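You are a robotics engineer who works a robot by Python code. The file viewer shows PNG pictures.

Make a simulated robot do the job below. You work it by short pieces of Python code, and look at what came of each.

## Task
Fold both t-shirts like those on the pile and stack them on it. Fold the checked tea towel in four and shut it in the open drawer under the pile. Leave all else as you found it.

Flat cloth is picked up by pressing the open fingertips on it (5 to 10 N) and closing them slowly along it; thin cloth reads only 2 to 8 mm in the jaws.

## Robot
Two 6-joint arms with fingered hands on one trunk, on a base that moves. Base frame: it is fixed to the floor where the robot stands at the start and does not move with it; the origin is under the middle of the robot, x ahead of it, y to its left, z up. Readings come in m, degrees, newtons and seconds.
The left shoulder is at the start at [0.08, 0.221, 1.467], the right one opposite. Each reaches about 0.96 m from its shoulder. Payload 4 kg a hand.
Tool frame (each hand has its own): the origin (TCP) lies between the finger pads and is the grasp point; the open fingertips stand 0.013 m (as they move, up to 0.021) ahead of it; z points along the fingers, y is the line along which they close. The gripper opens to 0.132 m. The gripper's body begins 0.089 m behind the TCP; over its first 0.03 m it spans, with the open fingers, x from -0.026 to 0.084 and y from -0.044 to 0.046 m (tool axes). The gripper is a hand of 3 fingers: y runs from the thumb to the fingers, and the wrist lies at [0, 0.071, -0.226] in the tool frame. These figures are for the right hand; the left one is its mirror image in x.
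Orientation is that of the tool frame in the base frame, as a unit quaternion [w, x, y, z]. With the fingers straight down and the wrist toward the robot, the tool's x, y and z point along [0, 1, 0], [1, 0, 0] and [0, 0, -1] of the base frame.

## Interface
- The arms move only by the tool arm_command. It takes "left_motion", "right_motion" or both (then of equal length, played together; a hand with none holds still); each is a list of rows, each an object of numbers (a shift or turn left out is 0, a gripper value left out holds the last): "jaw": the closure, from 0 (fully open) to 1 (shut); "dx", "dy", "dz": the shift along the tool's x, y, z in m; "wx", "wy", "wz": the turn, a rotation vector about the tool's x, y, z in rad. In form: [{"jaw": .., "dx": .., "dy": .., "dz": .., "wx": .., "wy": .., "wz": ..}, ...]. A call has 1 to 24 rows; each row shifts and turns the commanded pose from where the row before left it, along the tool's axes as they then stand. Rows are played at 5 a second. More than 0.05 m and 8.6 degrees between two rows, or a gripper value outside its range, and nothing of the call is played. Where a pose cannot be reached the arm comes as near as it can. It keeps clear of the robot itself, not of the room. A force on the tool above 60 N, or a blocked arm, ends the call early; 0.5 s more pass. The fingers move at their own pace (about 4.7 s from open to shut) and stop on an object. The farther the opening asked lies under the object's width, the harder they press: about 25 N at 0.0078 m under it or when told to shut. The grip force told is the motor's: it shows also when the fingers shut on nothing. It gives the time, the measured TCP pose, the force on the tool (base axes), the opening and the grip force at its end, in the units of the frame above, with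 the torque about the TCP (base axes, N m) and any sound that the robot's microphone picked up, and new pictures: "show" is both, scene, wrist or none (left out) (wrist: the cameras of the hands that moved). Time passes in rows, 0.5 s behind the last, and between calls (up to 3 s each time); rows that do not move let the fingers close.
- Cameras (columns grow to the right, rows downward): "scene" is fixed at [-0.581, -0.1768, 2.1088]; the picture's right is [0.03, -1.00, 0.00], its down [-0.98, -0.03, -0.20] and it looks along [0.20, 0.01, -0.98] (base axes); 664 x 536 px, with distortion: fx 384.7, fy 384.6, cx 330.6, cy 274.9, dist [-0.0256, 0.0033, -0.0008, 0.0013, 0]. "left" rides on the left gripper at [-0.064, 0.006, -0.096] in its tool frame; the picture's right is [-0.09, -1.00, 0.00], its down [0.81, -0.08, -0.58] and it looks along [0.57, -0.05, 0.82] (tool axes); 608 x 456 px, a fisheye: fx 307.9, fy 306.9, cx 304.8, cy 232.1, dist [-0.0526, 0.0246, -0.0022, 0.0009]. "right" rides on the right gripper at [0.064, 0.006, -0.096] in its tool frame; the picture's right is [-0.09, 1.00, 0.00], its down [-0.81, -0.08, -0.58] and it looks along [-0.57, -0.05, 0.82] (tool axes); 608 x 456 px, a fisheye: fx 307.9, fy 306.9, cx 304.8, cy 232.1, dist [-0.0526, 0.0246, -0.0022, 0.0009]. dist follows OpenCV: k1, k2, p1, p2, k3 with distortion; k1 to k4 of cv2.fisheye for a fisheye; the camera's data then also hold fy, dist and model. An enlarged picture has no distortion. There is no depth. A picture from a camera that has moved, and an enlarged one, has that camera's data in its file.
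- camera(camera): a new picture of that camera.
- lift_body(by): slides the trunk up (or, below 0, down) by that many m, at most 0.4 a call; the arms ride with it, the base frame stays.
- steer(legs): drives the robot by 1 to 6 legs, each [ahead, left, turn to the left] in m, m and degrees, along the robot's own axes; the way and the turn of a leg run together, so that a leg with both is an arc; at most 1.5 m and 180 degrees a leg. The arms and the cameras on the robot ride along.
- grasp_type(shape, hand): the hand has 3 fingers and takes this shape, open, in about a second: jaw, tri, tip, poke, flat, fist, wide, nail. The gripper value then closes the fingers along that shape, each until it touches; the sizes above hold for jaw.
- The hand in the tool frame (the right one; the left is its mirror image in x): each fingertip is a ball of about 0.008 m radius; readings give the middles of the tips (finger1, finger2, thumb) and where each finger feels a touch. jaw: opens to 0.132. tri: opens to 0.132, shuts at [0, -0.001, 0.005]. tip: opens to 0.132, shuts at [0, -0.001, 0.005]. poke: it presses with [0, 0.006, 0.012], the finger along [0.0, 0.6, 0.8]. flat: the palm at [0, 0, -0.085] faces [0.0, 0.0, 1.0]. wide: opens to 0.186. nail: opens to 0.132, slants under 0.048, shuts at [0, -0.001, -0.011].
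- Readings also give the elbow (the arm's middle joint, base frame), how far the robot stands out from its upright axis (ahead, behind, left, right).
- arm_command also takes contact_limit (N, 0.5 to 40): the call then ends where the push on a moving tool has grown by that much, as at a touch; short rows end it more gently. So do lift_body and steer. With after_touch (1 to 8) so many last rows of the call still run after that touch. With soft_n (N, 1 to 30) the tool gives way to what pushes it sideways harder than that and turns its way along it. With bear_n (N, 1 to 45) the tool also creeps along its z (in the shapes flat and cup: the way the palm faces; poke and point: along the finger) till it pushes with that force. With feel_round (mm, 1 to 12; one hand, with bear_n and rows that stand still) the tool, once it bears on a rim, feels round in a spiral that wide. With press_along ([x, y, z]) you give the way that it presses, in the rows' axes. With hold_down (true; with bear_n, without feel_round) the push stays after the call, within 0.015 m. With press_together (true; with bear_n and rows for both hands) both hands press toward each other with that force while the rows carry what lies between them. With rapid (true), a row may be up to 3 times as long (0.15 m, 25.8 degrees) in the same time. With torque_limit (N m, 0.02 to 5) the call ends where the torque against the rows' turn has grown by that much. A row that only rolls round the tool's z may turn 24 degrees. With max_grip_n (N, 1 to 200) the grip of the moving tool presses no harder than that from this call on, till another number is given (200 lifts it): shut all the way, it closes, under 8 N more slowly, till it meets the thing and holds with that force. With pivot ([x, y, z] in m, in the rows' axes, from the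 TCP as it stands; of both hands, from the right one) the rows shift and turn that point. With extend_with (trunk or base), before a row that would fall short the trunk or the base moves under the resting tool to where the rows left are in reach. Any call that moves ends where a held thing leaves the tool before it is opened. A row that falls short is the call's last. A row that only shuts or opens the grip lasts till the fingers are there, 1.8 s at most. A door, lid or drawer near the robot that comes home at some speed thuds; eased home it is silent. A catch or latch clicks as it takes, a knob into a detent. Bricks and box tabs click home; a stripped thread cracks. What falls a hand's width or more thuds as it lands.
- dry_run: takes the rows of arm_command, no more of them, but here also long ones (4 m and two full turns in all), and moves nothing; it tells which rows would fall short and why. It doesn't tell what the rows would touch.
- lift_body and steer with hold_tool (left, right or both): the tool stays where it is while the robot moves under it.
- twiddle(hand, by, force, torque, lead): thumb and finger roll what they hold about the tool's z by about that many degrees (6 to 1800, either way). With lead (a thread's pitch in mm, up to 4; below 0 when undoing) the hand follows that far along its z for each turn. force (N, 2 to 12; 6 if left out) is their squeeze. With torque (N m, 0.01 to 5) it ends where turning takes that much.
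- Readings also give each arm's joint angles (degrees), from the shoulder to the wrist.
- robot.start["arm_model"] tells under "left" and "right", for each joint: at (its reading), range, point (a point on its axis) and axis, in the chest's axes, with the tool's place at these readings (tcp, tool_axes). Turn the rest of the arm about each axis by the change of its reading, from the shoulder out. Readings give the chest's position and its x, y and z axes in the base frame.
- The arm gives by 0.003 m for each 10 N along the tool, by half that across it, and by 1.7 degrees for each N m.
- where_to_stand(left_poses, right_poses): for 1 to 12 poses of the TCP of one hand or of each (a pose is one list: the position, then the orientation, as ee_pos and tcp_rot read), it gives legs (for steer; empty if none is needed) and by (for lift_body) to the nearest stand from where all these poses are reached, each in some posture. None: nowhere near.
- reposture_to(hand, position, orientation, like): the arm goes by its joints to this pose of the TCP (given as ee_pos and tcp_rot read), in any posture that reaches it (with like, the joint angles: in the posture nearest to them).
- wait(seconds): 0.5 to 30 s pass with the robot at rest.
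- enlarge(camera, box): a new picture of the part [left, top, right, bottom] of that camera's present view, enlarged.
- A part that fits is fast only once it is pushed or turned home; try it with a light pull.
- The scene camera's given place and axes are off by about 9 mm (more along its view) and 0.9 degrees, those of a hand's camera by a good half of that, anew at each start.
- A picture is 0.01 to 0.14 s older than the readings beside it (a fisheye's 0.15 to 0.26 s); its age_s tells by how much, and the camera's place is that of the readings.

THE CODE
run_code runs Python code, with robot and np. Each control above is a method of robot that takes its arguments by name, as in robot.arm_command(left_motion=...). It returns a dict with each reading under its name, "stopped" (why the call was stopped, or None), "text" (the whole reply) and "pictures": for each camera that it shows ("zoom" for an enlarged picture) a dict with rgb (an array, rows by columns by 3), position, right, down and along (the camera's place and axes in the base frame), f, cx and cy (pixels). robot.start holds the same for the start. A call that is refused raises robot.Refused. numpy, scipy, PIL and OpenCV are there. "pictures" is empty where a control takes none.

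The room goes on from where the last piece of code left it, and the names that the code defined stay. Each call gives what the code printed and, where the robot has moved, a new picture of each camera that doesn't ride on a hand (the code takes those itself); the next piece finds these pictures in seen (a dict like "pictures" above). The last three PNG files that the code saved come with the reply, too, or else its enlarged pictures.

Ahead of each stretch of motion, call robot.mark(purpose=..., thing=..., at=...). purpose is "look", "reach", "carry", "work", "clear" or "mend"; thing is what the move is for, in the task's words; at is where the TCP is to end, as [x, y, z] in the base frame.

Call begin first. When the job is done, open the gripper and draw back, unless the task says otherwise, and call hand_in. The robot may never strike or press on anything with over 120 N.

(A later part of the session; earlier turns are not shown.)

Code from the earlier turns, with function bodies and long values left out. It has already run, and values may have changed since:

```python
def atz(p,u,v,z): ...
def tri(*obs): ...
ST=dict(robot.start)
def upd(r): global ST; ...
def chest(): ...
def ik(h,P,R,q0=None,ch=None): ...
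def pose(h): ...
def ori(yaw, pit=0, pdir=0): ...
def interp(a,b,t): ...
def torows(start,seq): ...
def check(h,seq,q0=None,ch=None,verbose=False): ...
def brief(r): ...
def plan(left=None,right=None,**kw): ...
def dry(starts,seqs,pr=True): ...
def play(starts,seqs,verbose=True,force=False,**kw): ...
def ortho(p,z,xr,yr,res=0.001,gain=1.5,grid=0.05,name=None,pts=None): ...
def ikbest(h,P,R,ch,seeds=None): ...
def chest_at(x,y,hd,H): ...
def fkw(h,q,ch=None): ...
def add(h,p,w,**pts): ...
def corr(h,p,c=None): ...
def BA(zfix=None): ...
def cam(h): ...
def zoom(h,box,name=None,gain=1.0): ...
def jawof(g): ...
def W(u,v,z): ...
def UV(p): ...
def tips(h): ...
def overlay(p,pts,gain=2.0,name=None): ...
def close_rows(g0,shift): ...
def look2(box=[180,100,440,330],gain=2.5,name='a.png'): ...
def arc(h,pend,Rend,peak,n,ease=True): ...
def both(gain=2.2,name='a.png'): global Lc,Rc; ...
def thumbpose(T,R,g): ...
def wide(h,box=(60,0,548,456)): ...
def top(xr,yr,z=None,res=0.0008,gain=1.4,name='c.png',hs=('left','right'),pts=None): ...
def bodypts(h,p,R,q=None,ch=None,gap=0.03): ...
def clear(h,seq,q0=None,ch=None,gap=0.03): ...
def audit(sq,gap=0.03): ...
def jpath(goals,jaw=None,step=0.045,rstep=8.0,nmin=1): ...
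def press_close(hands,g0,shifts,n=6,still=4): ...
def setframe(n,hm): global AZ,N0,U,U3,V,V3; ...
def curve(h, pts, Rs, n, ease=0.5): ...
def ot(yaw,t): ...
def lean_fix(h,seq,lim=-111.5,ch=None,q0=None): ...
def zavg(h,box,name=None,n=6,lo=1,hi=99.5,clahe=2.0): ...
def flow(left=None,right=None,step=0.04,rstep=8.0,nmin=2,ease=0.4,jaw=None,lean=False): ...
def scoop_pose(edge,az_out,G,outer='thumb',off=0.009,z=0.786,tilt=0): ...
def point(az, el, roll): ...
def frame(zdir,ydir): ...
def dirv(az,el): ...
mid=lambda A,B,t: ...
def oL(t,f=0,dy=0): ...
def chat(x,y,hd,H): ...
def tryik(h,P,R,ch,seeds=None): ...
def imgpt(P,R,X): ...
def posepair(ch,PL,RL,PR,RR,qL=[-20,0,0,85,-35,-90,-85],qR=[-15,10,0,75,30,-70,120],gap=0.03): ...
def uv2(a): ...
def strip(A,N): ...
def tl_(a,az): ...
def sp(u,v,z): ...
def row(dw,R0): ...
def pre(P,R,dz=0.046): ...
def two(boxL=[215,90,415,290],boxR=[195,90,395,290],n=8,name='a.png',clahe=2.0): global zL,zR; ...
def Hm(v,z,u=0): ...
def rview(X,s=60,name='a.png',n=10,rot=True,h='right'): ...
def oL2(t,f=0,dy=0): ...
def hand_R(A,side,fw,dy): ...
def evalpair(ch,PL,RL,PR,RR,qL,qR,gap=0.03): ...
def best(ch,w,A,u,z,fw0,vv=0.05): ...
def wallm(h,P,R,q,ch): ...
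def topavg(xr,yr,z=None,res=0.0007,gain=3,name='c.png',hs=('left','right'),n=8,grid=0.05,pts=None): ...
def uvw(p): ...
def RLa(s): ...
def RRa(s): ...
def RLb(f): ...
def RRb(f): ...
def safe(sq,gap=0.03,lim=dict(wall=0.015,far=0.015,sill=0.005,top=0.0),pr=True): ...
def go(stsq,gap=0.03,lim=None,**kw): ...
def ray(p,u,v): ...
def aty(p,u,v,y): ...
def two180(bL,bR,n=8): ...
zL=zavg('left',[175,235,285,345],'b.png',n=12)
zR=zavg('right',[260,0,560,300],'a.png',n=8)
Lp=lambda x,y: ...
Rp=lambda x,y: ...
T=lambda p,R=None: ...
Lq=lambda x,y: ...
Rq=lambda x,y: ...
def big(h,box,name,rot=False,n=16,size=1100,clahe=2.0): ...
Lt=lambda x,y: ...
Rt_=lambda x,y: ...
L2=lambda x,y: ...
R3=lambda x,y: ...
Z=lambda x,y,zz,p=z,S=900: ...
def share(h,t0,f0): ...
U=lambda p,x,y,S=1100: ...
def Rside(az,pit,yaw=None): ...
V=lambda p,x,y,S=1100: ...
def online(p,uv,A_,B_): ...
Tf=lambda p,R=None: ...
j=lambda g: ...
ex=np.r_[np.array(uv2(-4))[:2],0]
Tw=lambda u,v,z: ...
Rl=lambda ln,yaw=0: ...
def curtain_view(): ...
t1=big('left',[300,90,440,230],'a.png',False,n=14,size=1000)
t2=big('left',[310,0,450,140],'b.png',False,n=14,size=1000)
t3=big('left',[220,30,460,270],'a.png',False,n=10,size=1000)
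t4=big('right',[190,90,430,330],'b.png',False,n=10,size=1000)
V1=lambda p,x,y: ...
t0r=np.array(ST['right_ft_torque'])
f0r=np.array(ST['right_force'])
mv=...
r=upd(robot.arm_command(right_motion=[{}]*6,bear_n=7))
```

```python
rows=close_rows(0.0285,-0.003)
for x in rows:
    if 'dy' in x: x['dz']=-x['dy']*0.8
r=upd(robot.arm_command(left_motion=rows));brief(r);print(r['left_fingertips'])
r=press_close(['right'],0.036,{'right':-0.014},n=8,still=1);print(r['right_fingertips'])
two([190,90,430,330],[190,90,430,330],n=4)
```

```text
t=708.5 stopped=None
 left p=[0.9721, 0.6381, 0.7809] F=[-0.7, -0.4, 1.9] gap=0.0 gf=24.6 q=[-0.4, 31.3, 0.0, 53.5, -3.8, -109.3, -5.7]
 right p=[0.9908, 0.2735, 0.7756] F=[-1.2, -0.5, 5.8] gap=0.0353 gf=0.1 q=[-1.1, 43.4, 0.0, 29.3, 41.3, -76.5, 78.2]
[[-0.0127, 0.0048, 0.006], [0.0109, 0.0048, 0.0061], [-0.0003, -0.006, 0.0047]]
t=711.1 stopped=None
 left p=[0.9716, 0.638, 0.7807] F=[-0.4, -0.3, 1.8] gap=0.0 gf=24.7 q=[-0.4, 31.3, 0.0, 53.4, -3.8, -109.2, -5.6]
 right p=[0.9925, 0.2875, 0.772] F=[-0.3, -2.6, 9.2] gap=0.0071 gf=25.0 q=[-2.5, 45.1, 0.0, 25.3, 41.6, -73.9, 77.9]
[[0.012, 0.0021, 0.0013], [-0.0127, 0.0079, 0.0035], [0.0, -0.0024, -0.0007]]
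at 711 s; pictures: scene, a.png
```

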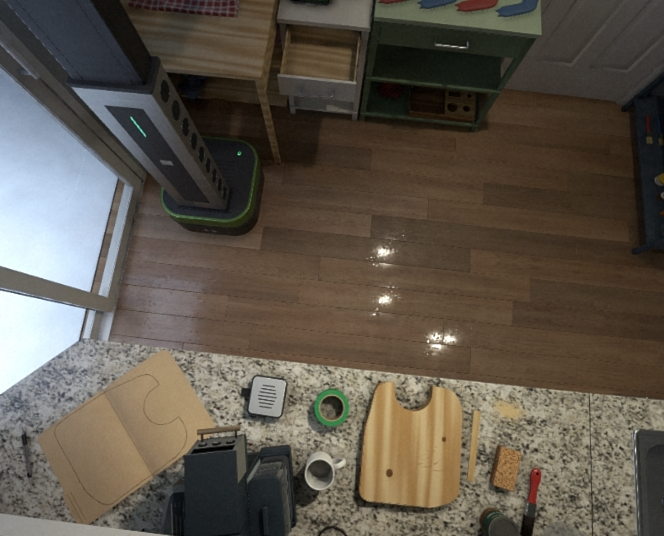

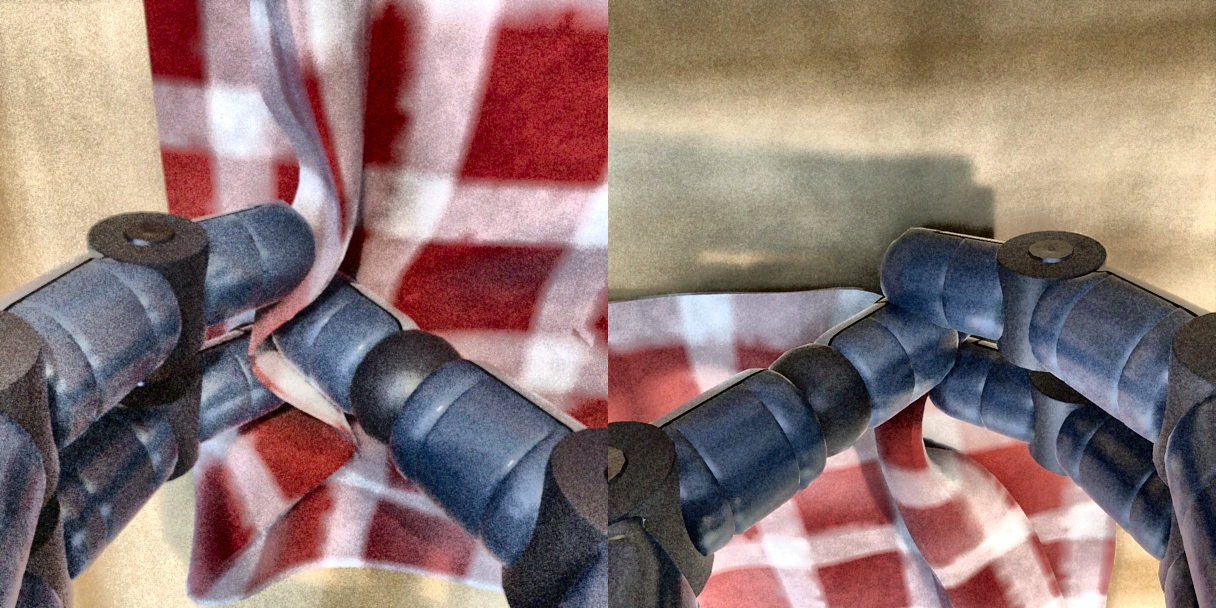

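```python
pl,Rl0=pose('left');pr,Rr0=pose('right')
robot.mark(purpose='mend',thing='top layer of the tea towel',at=[0.965,0.283,0.775])
mv=flow(left=[(pl+[-0.004,0,0.025],tl_(3,-4)@Rl0),(pl+[-0.016,0.002,0.052],tl_(11,-4)@Rl0)],right=[(pr+[-0.008,0,0.025],Rr0),(pr+[-0.03,0,0.058],tl_(4,-4)@Rr0)],step=0.012,rstep=5,lean=True)
r=go(mv,0.01);print(r['left_fingertips'],r['right_fingertips'])
two([160,60,480,380],[160,60,480,380],n=5)
```

```text
lean [1. 2. 4. 4. 4. 4. 2.]
lean [0. 0. 0. 0. 0. 0. 0.]
left 7 {'wall': 0.17, 'far': 0.227, 'sill': 0.177, 'top': 0.043, 'ik': 0.0} [  -0.   18.    0.   82.   -4. -111.   -6.]
right 7 {'wall': 0.525, 'far': 0.151, 'sill': 0.134, 'top': 0.052, 'ik': 0.0} [ -3.  29.   0.  64.  39. -88.  90.]
between 0.21
t=713.7 stopped=None
 left p=[0.9561, 0.6406, 0.8317] F=[-1.7, -0.4, -0.5] gap=0.0 gf=24.7 q=[-0.4, 17.6, 0.0, 82.6, -4.1, -111.2, -5.8]
 right p=[0.9611, 0.2878, 0.8263] F=[-0.2, -0.1, 0.6] gap=0.0056 gf=25.6 q=[-2.5, 28.2, 0.0, 64.5, 39.5, -87.8, 89.9]
[[-0.0127, 0.0048, 0.006], [0.0109, 0.0048, 0.0061], [-0.0003, -0.006, 0.0047]] [[0.012, 0.0021, 0.0013], [-0.0115, 0.007, 0.004], [0.0, -0.0024, -0.0007]]
at 714 s; pictures: scene, a.png
```

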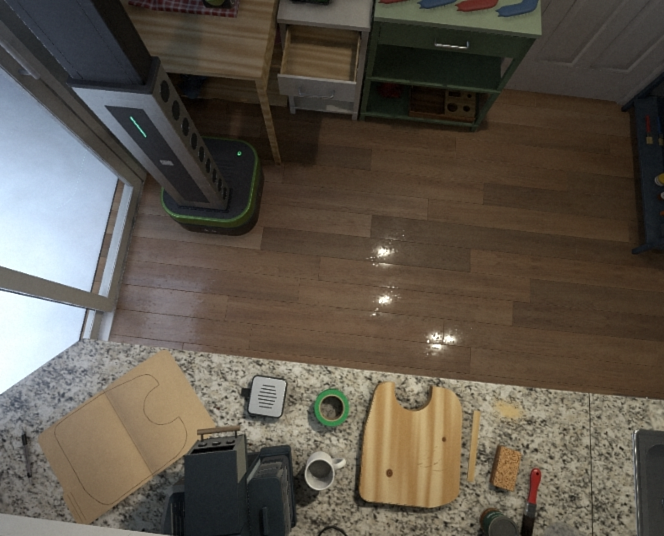

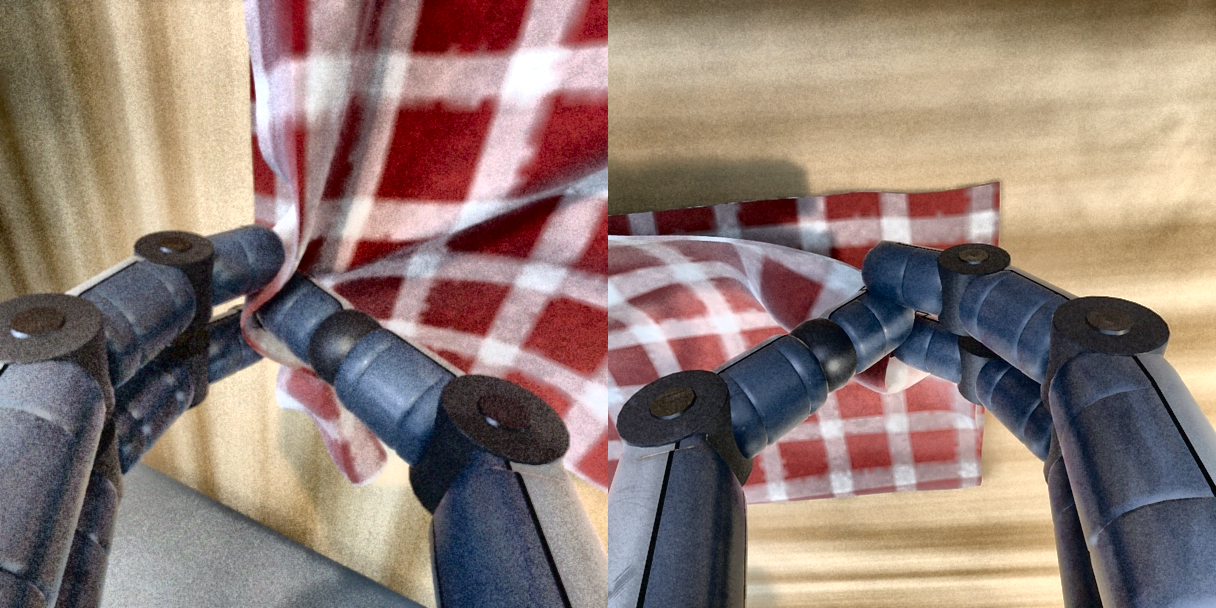

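```python
print('bottom right corner',atz(zR,1000-608,183,0.763),'edge',atz(zR,0,215,0.763),'fold',atz(zR,981-608,484,0.772))
print('bottom edge left',atz(zL,247,10,0.763),atz(zL,255,220,0.763))
t3=big('left',[270,190,420,340],'a.png',False,n=12,size=1000)
t4=big('right',[240,150,400,310],'b.png',False,n=10,size=900)
```

```text
bottom right corner [0.9762 0.24   0.763 ] edge [0.9857 0.3892 0.763 ] fold [0.8235 0.2521 0.772 ]
bottom edge left [0.9963 0.574  0.763 ] [1.0003 0.6435 0.763 ]
at 714 s; pictures: a.png, b.png
```

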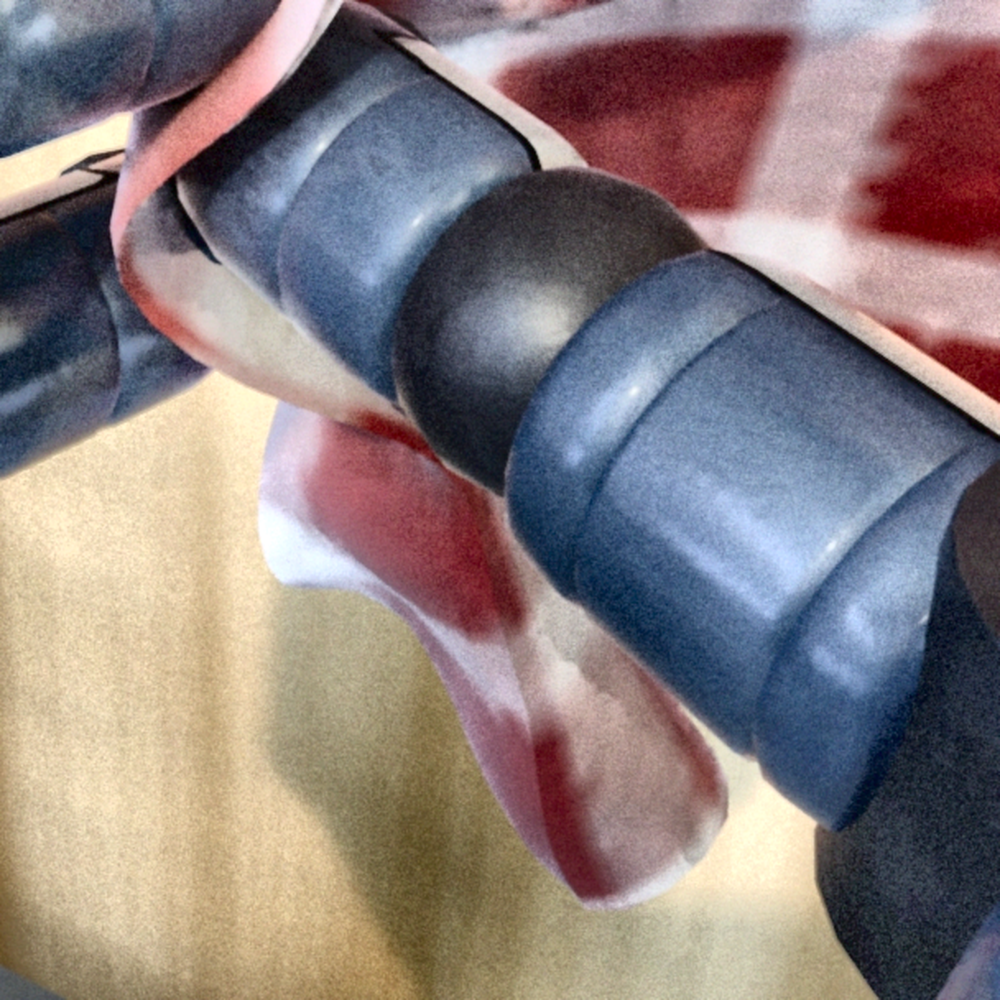

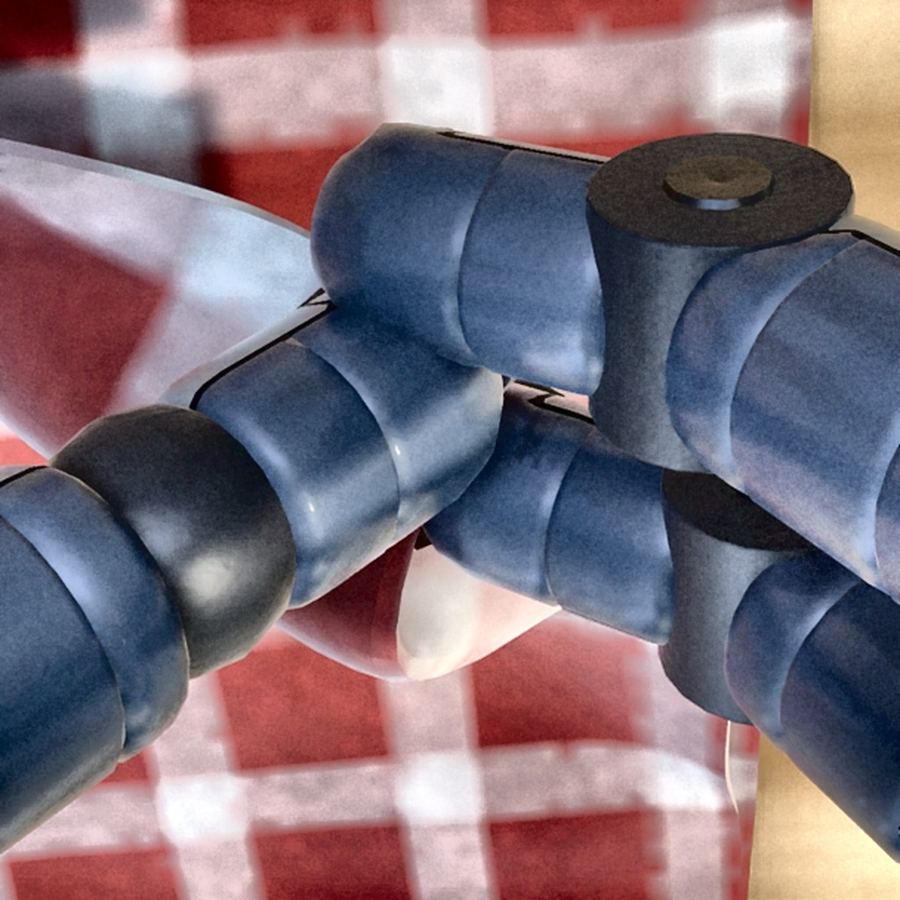

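```python
mv=flow(left=[([0.962,0.638,0.805],Rl(23,-6)),([0.958,0.635,0.786],Rl(20,-6)),([0.943,0.633,0.779],Rl(20,-6))],right=[([0.967,0.285,0.803],Rr0),([0.971,0.283,0.787],Rr0),([0.972,0.2825,0.778],Rr0)],step=0.008,rstep=4,lean=True)
r=go(mv,0.01);print(tips('left'),tips('right'))
two([160,60,480,380],[160,60,480,380],n=5)
```

```text
lean [0. 0. 0. 0. 0. 0. 0. 0. 0. 0.]
lean [0. 0. 0. 0. 0. 0. 0. 0. 0. 0.]
left 10 {'wall': 0.17, 'far': 0.244, 'sill': 0.204, 'top': 0.03, 'ik': 0.0} [  -1.   22.    0.   68.   -4. -110.   -5.]
right 10 {'wall': 0.527, 'far': 0.168, 'sill': 0.152, 'top': 0.049, 'ik': 0.0} [ -2.  37.   0.  42.  40. -80.  83.]
between 0.208
t=716.6 stopped=None
 left p=[0.9433, 0.6328, 0.7798] F=[-0.6, -0.1, 1.6] gap=0.0 gf=24.7 q=[-1.3, 21.7, 0.0, 68.6, -3.5, -110.0, -4.7]
 right p=[0.9716, 0.2822, 0.7779] F=[-0.5, 0.0, 1.0] gap=0.0056 gf=24.8 q=[-2.0, 36.1, 0.0, 43.1, 40.3, -80.8, 83.3]
[[0.9477 0.6193 0.7754]
 [0.9516 0.6426 0.7761]
 [0.9393 0.6334 0.7733]] [[0.9835 0.2795 0.7767]
 [0.9598 0.2757 0.7739]
 [0.9717 0.2846 0.7786]]
at 717 s; pictures: scene, a.png
```

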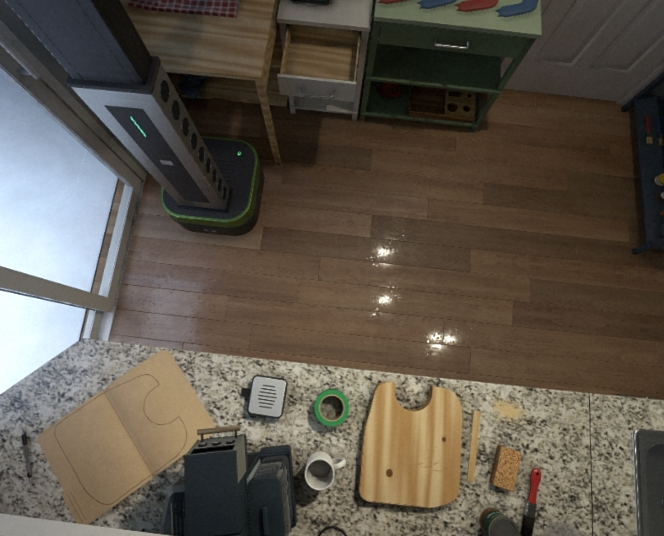

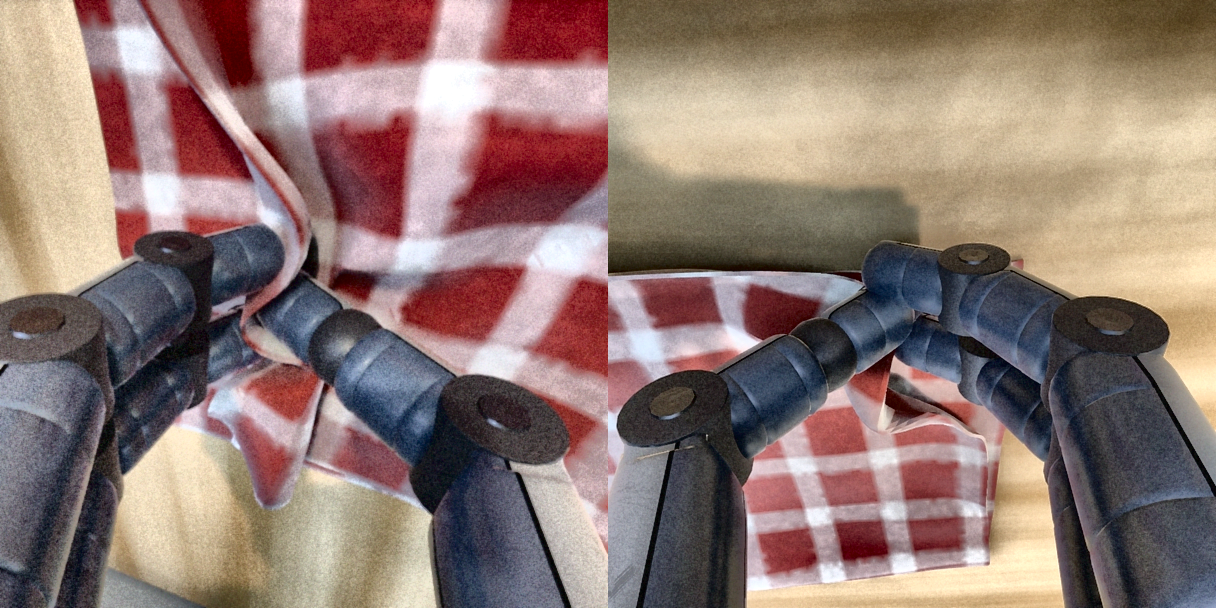

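```python
def open_rows(g1,shift,n=7):
    return [dict(jaw=j(0.008+(g1-0.008)*(i+1)/n),dy=shift/n) for i in range(n)]+[{}]
r=upd(robot.arm_command(right_motion=[{}]*3+open_rows(0.04,0.018),bear_n=3));brief(r);print(tips('right'))
robot.mark(purpose='clear',thing='tea towel',at=[0.965,0.30,0.85])
pl,Rl0=pose('left');pr,Rr0=pose('right');sq={'left':[],'right':[]}
for du,dz,dzr in [(0.004,0.001,0.003),(0.009,0.003,0.01),(0.013,0.005,0.02),(0.014,0.012,0.032),(0.014,0.028,0.046),(0.014,0.045,0.058),(0.014,0.06,0.066)]:
    sq['left'].append([pl+ex*du+[0,0,dz],tl_(dz*170,-4)@Rl0,j(0.036)]);sq['right'].append([pr+[0,dzr*0.4,dzr],Rr0,None])
r=go(({'left':(pl,Rl0),'right':(pr,Rr0)},sq),0.04)
two([200,40,500,340],[160,60,480,380],n=6)
```

```text
t=719.3 stopped=None
 left p=[0.9432, 0.6328, 0.7797] F=[-0.8, 0.0, 1.8] gap=0.0 gf=25.6 q=[-1.3, 21.8, 0.0, 68.6, -3.5, -110.0, -4.7]
 right p=[0.9708, 0.2639, 0.7778] F=[-0.3, 1.0, 1.1] gap=0.0387 gf=0.0 q=[-0.1, 36.1, 0.0, 43.0, 40.1, -81.9, 81.9]
[[0.9813 0.2352 0.7722]
 [0.9581 0.2366 0.772 ]
 [0.9722 0.2926 0.7737]]
left 7 {'wall': 0.172, 'far': 0.242, 'sill': 0.208, 'top': 0.029, 'ik': 0.0} [  -1.   17.    0.   84.   -4. -111.   -5.]
right 7 {'wall': 0.517, 'far': 0.169, 'sill': 0.153, 'top': 0.052, 'ik': 0.0} [ -3.  33.   0.  59.  40. -90.  92.]
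between 0.197
t=721.2 stopped=None
 left p=[0.9566, 0.6314, 0.8392] F=[-1.5, -0.2, -0.7] gap=0.0366 gf=0.0 q=[-1.4, 17.0, 0.0, 84.5, -3.8, -111.1, -4.6]
 right p=[0.9703, 0.2903, 0.8435] F=[0.1, 0.3, 0.1] gap=0.0387 gf=0.1 q=[-2.8, 32.9, 0.0, 59.8, 39.6, -90.7, 92.6]
at 721 s; pictures: scene, a.png
```

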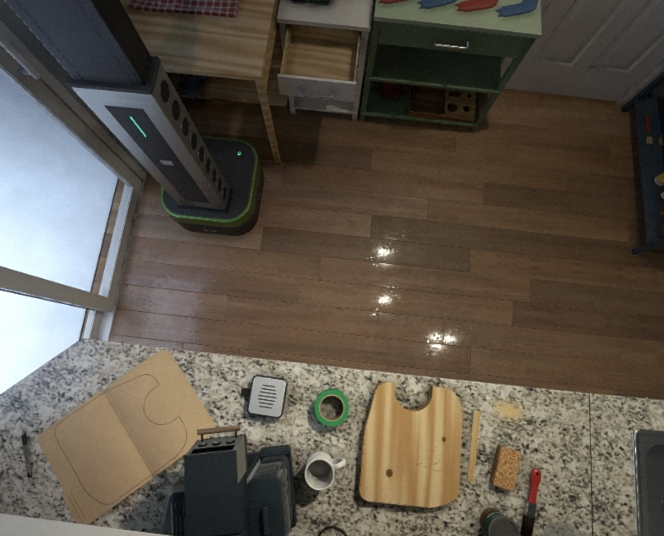

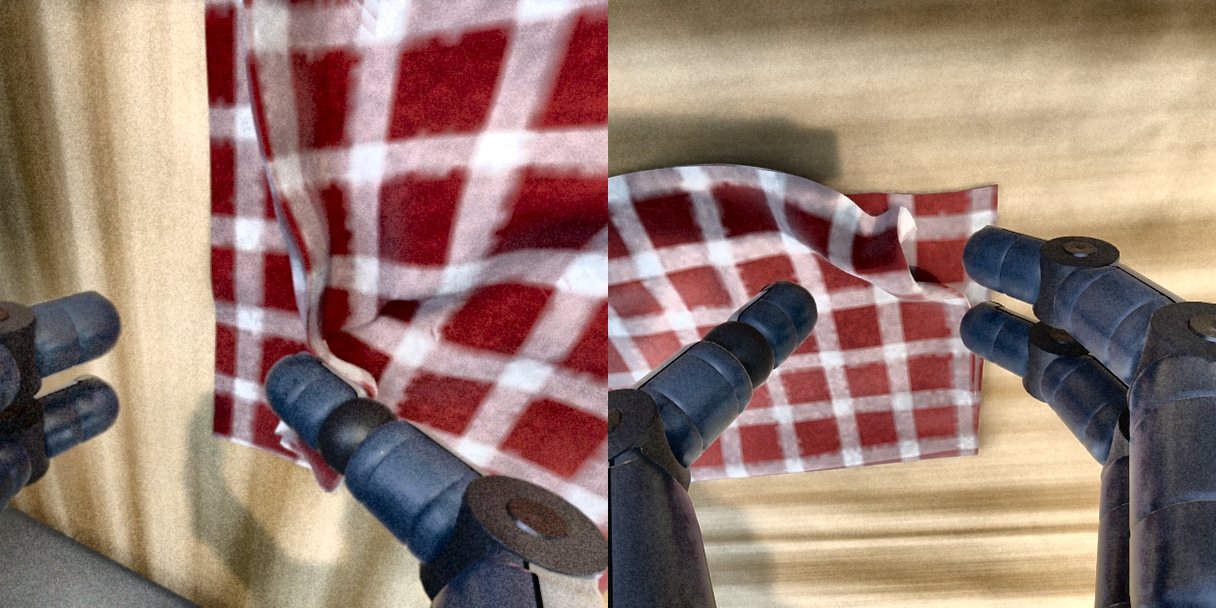

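```python
t4=big('right',[270,130,380,240],'b.png',False,n=14,size=1000)
t3=big('left',[290,130,430,270],'a.png',False,n=14,size=1000)
topavg((0.80,1.04),(0.20,0.74),z=0.766,res=0.0009,gain=2.0,n=6,name='c.png')
```

```text
at 721 s; pictures: b.png, a.png, c.png
```

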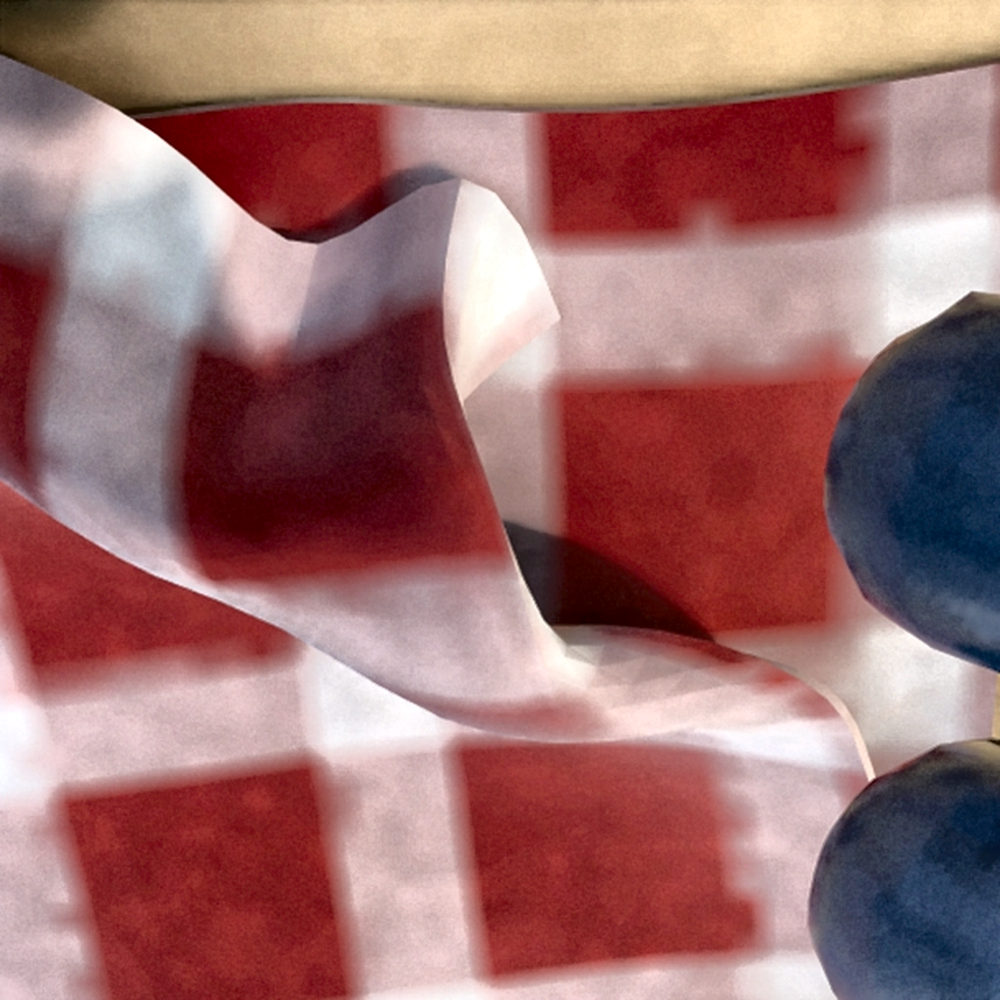

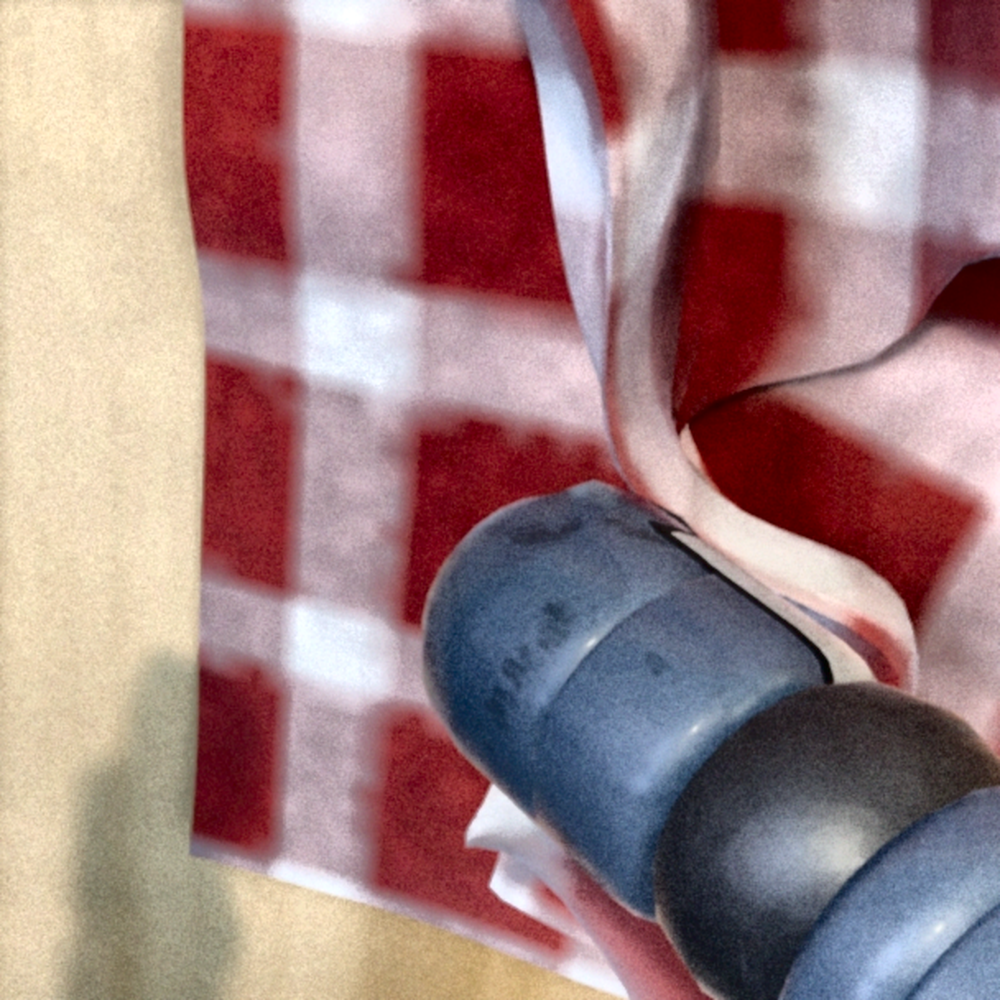

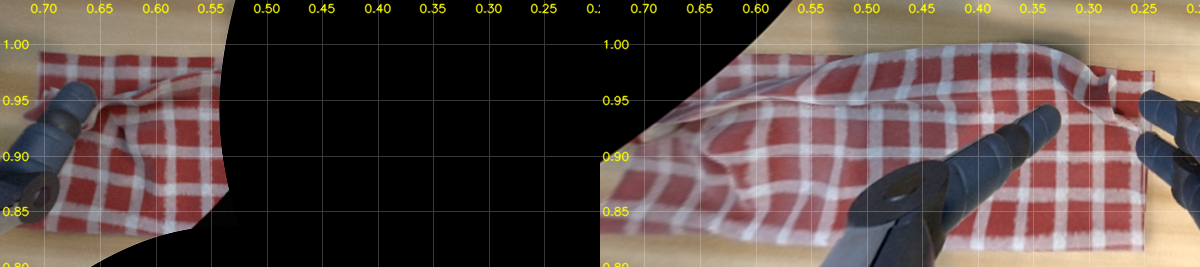

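```python
c0=chest()
for yaw in (0,15,30,45,60):
    print(yaw,[(lambda q,e:(q.round().astype(int).tolist(),round(e,3)))(*ik('left',P,ori(yaw),[0,30,0,50,10,-100,yaw],c0)) for P in ([0.93,0.63,0.777],[0.955,0.65,0.777],[0.93,0.63,0.81])])
for yaw in (-93,-75,-60,-45):
    print(yaw,[(lambda q,e:(q.round().astype(int).tolist(),round(e,3)))(*ik('right',P,ori(yaw),[0,30,0,50,40,-90,60],c0)) for P in ([0.945,0.29,0.777],[0.96,0.27,0.777],[0.945,0.29,0.81])])
```

```text
0 [([0, 40, 0, 34, 3, -115, 5], 0.005), ([2, 52, 0, 12, 2, -104, 2], 0.0), ([0, 48, 0, 23, 3, -115, 5], 0.023)]
15 [([1, 38, 0, 39, 12, -115, 19], 0.003), ([3, 48, 0, 21, 10, -107, 15], 0.0), ([1, 46, 0, 27, 12, -115, 19], 0.023)]
30 [([3, 35, 0, 45, 21, -114, 33], 0.0), ([5, 44, 0, 29, 19, -108, 29], 0.0), ([3, 38, 0, 43, 22, -115, 36], 0.02)]
45 [([5, 32, 0, 50, 29, -110, 47], 0.0), ([6, 39, 0, 37, 27, -106, 43], 0.0), ([4, 31, 0, 57, 30, -115, 51], 0.003)]
60 [([6, 29, 0, 55, 34, -105, 61], 0.0), ([8, 35, 0, 45, 33, -102, 57], 0.0), ([6, 28, 0, 62, 36, -110, 65], 0.0)]
-93 [([-2, 30, 0, 53, 40, -84, 87], 0.0), ([-1, 34, 0, 46, 40, -83, 83], 0.0), ([-2, 29, 0, 60, 40, -88, 91], 0.0)]
-75 [([-3, 36, 0, 43, 38, -92, 71], 0.0), ([-1, 41, 0, 34, 38, -90, 67], 0.0), ([-3, 34, 0, 53, 38, -97, 75], 0.0)]
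-60 [([-3, 41, 0, 33, 34, -96, 57], 0.0), ([-2, 52, 0, 12, 33, -88, 49], 0.0), ([-3, 38, 0, 45, 35, -103, 62], 0.0)]
-45 [([-5, 51, 0, 14, 27, -95, 40], 0.0), ([-3, 52, 0, 12, 26, -93, 38], 0.009), ([-5, 42, 0, 37, 29, -108, 47], 0.0)]
at 721 s; pictures: none, as the robot has not moved
```

```python
robot.mark(purpose='mend',thing='creased corners of the tea towel',at=[0.95,0.285,0.78])
mv=flow(left=[([0.945,0.640,0.828],tl_(12,-4)@ori(33))],right=[([0.952,0.285,0.826],tl_(3,-4)@ori(-68))],step=0.02,rstep=7,lean=True,jaw={'left':0.03,'right':0.03})
r=go(mv,0.036)
t5=big('left',[220,90,420,290],'a.png',False,n=12,size=1000)
t6=big('right',[220,100,400,280],'b.png',False,n=12,size=1000)
print(t5['position'],t6['position'])
```

```text
lean [ 3.  5.  6.  8.  8. 10. 10. 10.]
lean [0. 0. 0. 0. 0. 0. 0. 0.]
left 8 {'wall': 0.148, 'far': 0.256, 'sill': 0.237, 'top': 0.072, 'ik': 0.0} [   5.   19.    0.   80.   23. -111.   33.]
right 8 {'wall': 0.519, 'far': 0.172, 'sill': 0.154, 'top': 0.096, 'ik': 0.0} [  -3.   34.    0.   55.   37. -102.   69.]
between 0.197
t=723.4 stopped=None
 left p=[0.945, 0.6406, 0.828] F=[-1.2, -0.4, -0.2] gap=0.0295 gf=0.1 q=[5.2, 18.5, 0.0, 80.4, 23.2, -111.2, 33.1]
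 right p=[0.9524, 0.2857, 0.8265] F=[0.1, 0.3, 0.7] gap=0.0307 gf=0.0 q=[-2.6, 33.3, 0.0, 56.3, 37.3, -101.7, 69.6]
[0.9452 0.5953 0.9305] [1.0096 0.3063 0.9323]
at 723 s; pictures: scene, a.png, b.png
```

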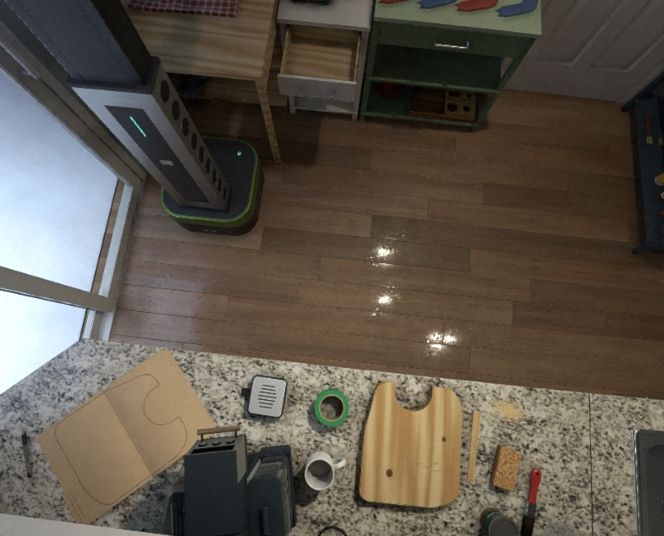

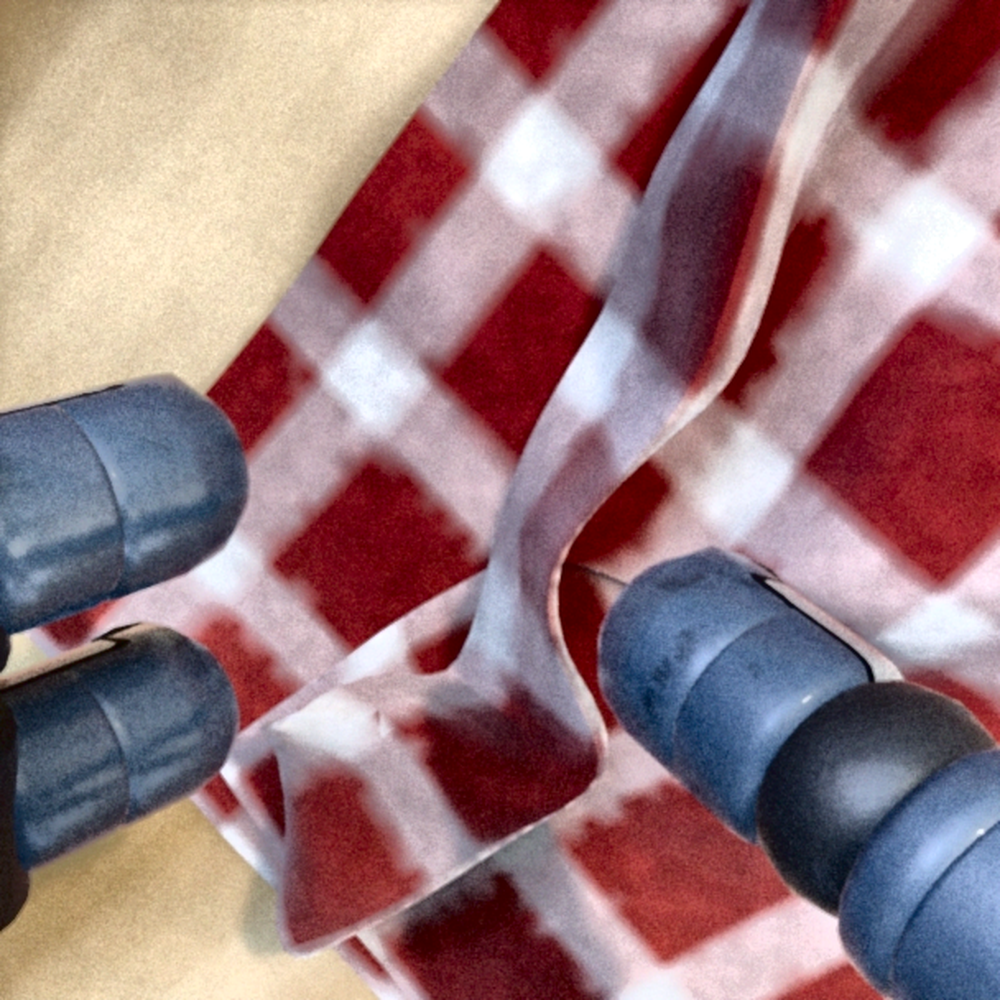

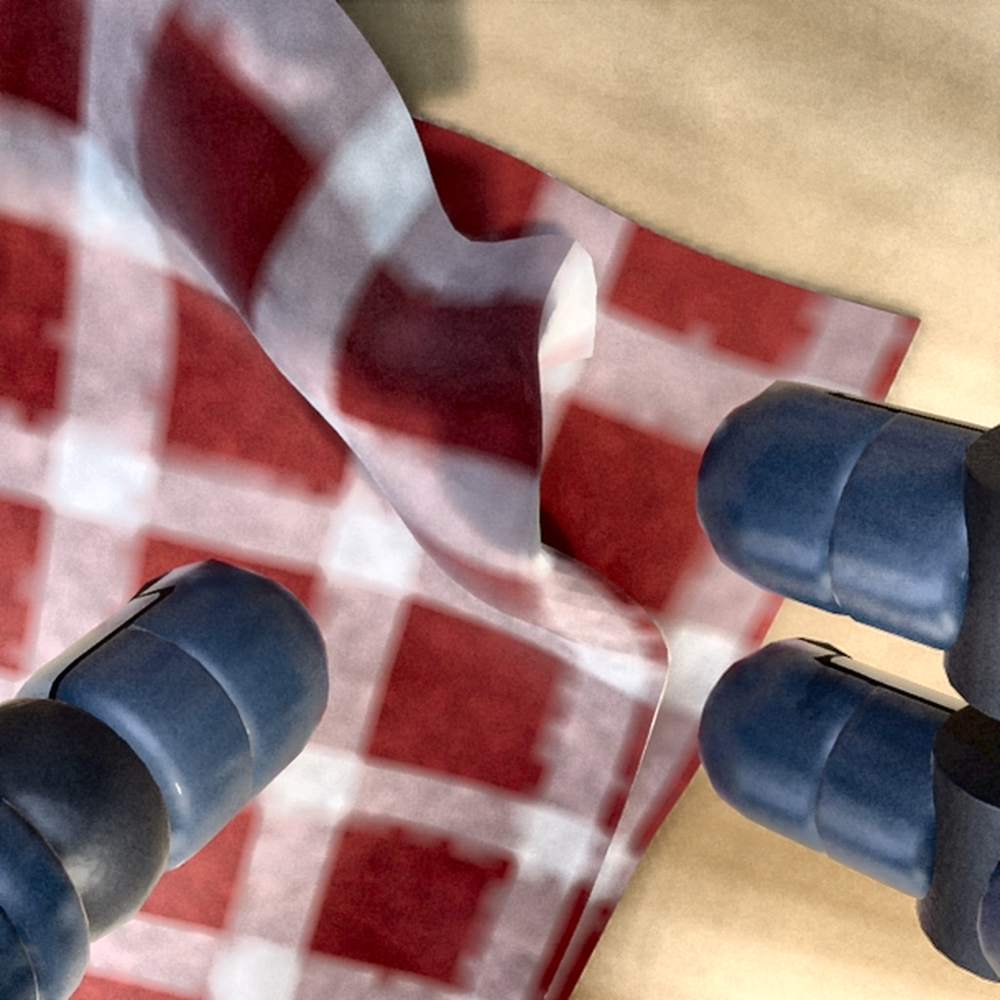

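```python
for n_,a_,b_ in [('tip',(560,318),(592,355)),('bump',(462,180),(577,240)),('dip',(300,240),(470,240)),('junction',(560,655),(541,560)),('s0x1',(130,230),(375,180)),('redcorner',(215,578),(335,410)),('redcorner2',(500,555),(535,470)),('s2side',(835,735),(645,680)),('s2x1',(370,700),(375,545))]:
    X,e=tri(V1(t4,*a_),V1(t6,*b_));print('R',n_,X.round(4),e)
for n_,a_,b_ in [('s0x3',(570,140),(590,372)),('bend',(468,840),(275,722)),('crestV',(910,640),(603,750)),('s2x3',(860,140),(735,480)),('crest3',(625,150),(690,410))]:
    X,e=tri(V1(t3,*a_),V1(t5,*b_));print('L',n_,X.round(4),e)
for n_,uv,zs in [('sidecrest',(295,952),(0.78,0.79)),('s0x2',(490,650),(0.772,0.78)),('s0x4',(775,70),(0.772,0.78)),('under1',(235,740),(0.765,0.77)),('under2',(485,570),(0.765,0.77)),('botcorner',(30,635),(0.763,))]:
    print('L',n_,[atz(*V1(t5,*uv),z_).round(3).tolist() for z_ in zs])
t7=big('left',[240,200,360,320],'a.png',False,n=16,size=1000,clahe=3)
```

```text
R tip [0.9621 0.2745 0.7648] [0.0004, 0.0004]
R bump [0.9741 0.2805 0.7674] [0.0004, 0.0004]
R dip [0.9717 0.2919 0.769 ] [0.0001, 0.0001]
R junction [0.9477 0.2776 0.7893] [0.0001, 0.0001]
R s0x1 [0.9757 0.303  0.7735] [0.0, 0.0]
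R redcorner [0.9547 0.301  0.7836] [0.0007, 0.0007]
R redcorner2 [0.9571 0.2812 0.7912] [0.0004, 0.0004]
R s2side [0.9275 0.2565 0.7709] [0.0003, 0.0003]
R s2x1 [0.9342 0.2922 0.7675] [0.0005, 0.0005]
L s0x3 [0.9545 0.6234 0.7675] [0.0008, 0.0008]
L bend [0.9531 0.6762 0.7892] [0.0004, 0.0004]
L crestV [0.9219 0.6533 0.7805] [0.0005, 0.0005]
L s2x3 [0.933  0.6215 0.7659] [0.0004, 0.0004]
L crest3 [0.943  0.6155 0.7917] [0.0004, 0.0004]
L sidecrest [[0.931, 0.705, 0.78], [0.932, 0.698, 0.79]]
L s0x2 [[0.94, 0.657, 0.772], [0.94, 0.654, 0.78]]
L s0x4 [[0.96, 0.588, 0.772], [0.96, 0.589, 0.78]]
L under1 [[0.957, 0.696, 0.765], [0.957, 0.693, 0.77]]
L under2 [[0.947, 0.652, 0.765], [0.947, 0.65, 0.77]]
L botcorner [[0.99, 0.708, 0.763]]
at 723 s; pictures: a.png
```

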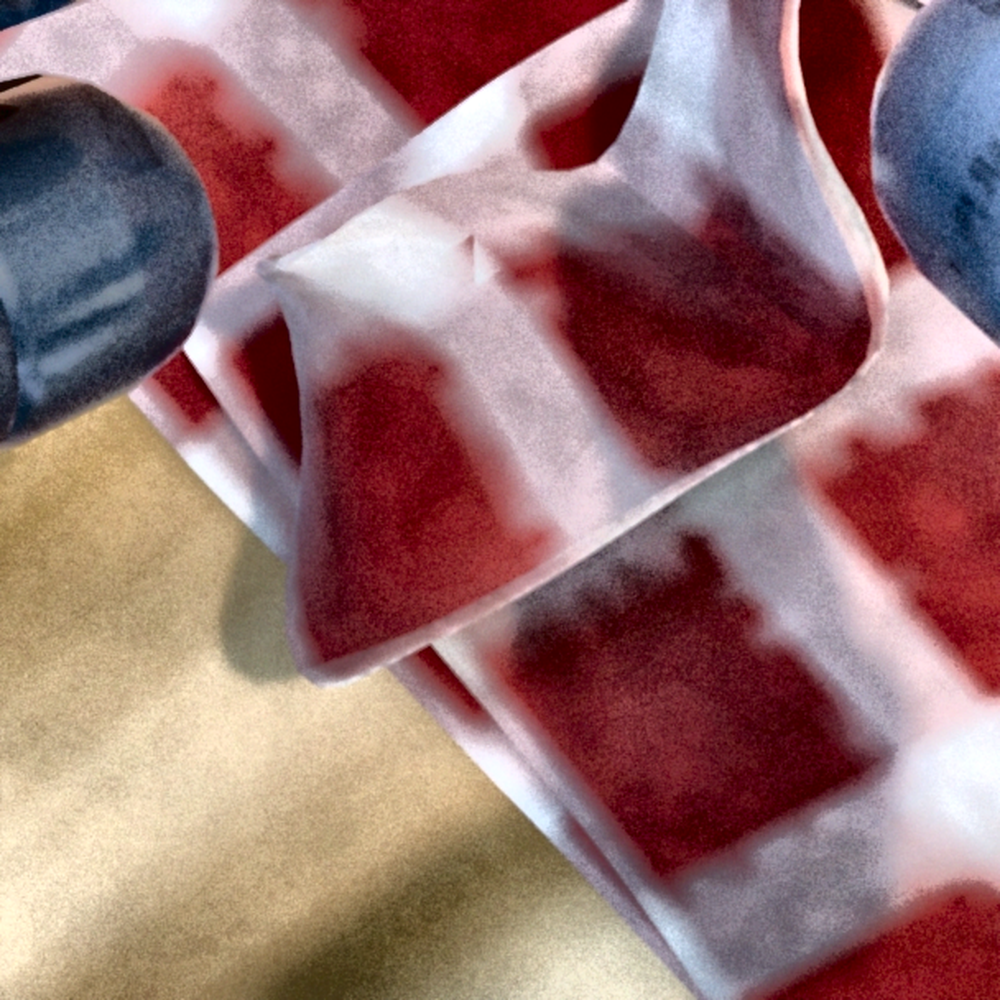

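```python
yw=-56;d_=np.r_[np.array(uv2(yw))[:2],0];G=0.043;sep=G+0.017
Fc=np.array([0.952,0.281,0]);Rr_=ot(yw,2)
Pt=lambda F,z_,s=sep:F-d_*s/2+[0,0,z_]
mv=flow(right=[(Pt(Fc+d_*0.022,0.815),tl_(3,-4)@Rr_),(Pt(Fc+d_*0.020,0.796),Rr_),(Pt(Fc+d_*0.008,0.787),Rr_),(Pt(Fc,0.781),Rr_)],step=0.008,rstep=5,jaw={'right':G})
print(check('right',mv[1]['right']),ik('right',Pt(Fc+d_*0.04,0.775,sep+0.04),ot(yw,0)))
r=go(mv,G);t0r=np.array(ST['right_ft_torque']);f0r=np.array(ST['right_force'])
r=upd(robot.arm_command(right_motion=[{}]*5,bear_n=6));brief(r);print(tips('right'));share('right',t0r,f0r)
t6=big('right',[200,90,440,330],'b.png',False,n=6,size=900)
```

```text
(0.0, np.float64(3.5), array([  -6.,   37.,    0.,   42.,   32., -100.,   58.]), array([  -6.,   34.,    0.,   41.,   32., -105.,   57.]), array([  -3.,   39.,    0.,   55.,   37., -100.,   68.])) (array([ -3.6486,  43.9327,   0.    ,  27.8962,  32.2777, -95.9761,  52.0589]), 4.261116409601398e-09)
right 14 {'wall': 0.504, 'far': 0.19, 'sill': 0.14, 'top': 0.05, 'ik': 0.0} [  -6.   37.    0.   42.   32. -100.   58.]
between 0.197
t=726.9 stopped=None
 left p=[0.9454, 0.6407, 0.8278] F=[-1.2, -0.3, -0.2] gap=0.0295 gf=0.1 q=[5.2, 18.6, 0.0, 80.3, 23.1, -111.2, 33.0]
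 right p=[0.9353, 0.3052, 0.7811] F=[0.0, -0.1, 0.7] gap=0.0431 gf=0.0 q=[-6.0, 36.8, 0.0, 42.7, 31.8, -100.3, 58.0]
t=728.1 stopped=None
 left p=[0.945, 0.6409, 0.8278] F=[-1.3, -0.4, -0.1] gap=0.0295 gf=0.0 q=[5.2, 18.6, 0.0, 80.2, 23.1, -111.1, 33.0]
 right p=[0.9359, 0.3052, 0.7762] F=[-0.2, 0.1, 6.6] gap=0.0434 gf=0.0 q=[-5.9, 37.8, 0.0, 40.1, 31.9, -98.9, 56.9]
[[0.9619 0.2884 0.7726]
 [0.9422 0.2744 0.7716]
 [0.9186 0.3296 0.7709]]
right force tool [-0.1 -0.1 -5.9] torque tool [ 0.261 -0.029 -0.002] centre of pressure y -0.044
at 728 s; pictures: scene, b.png
```

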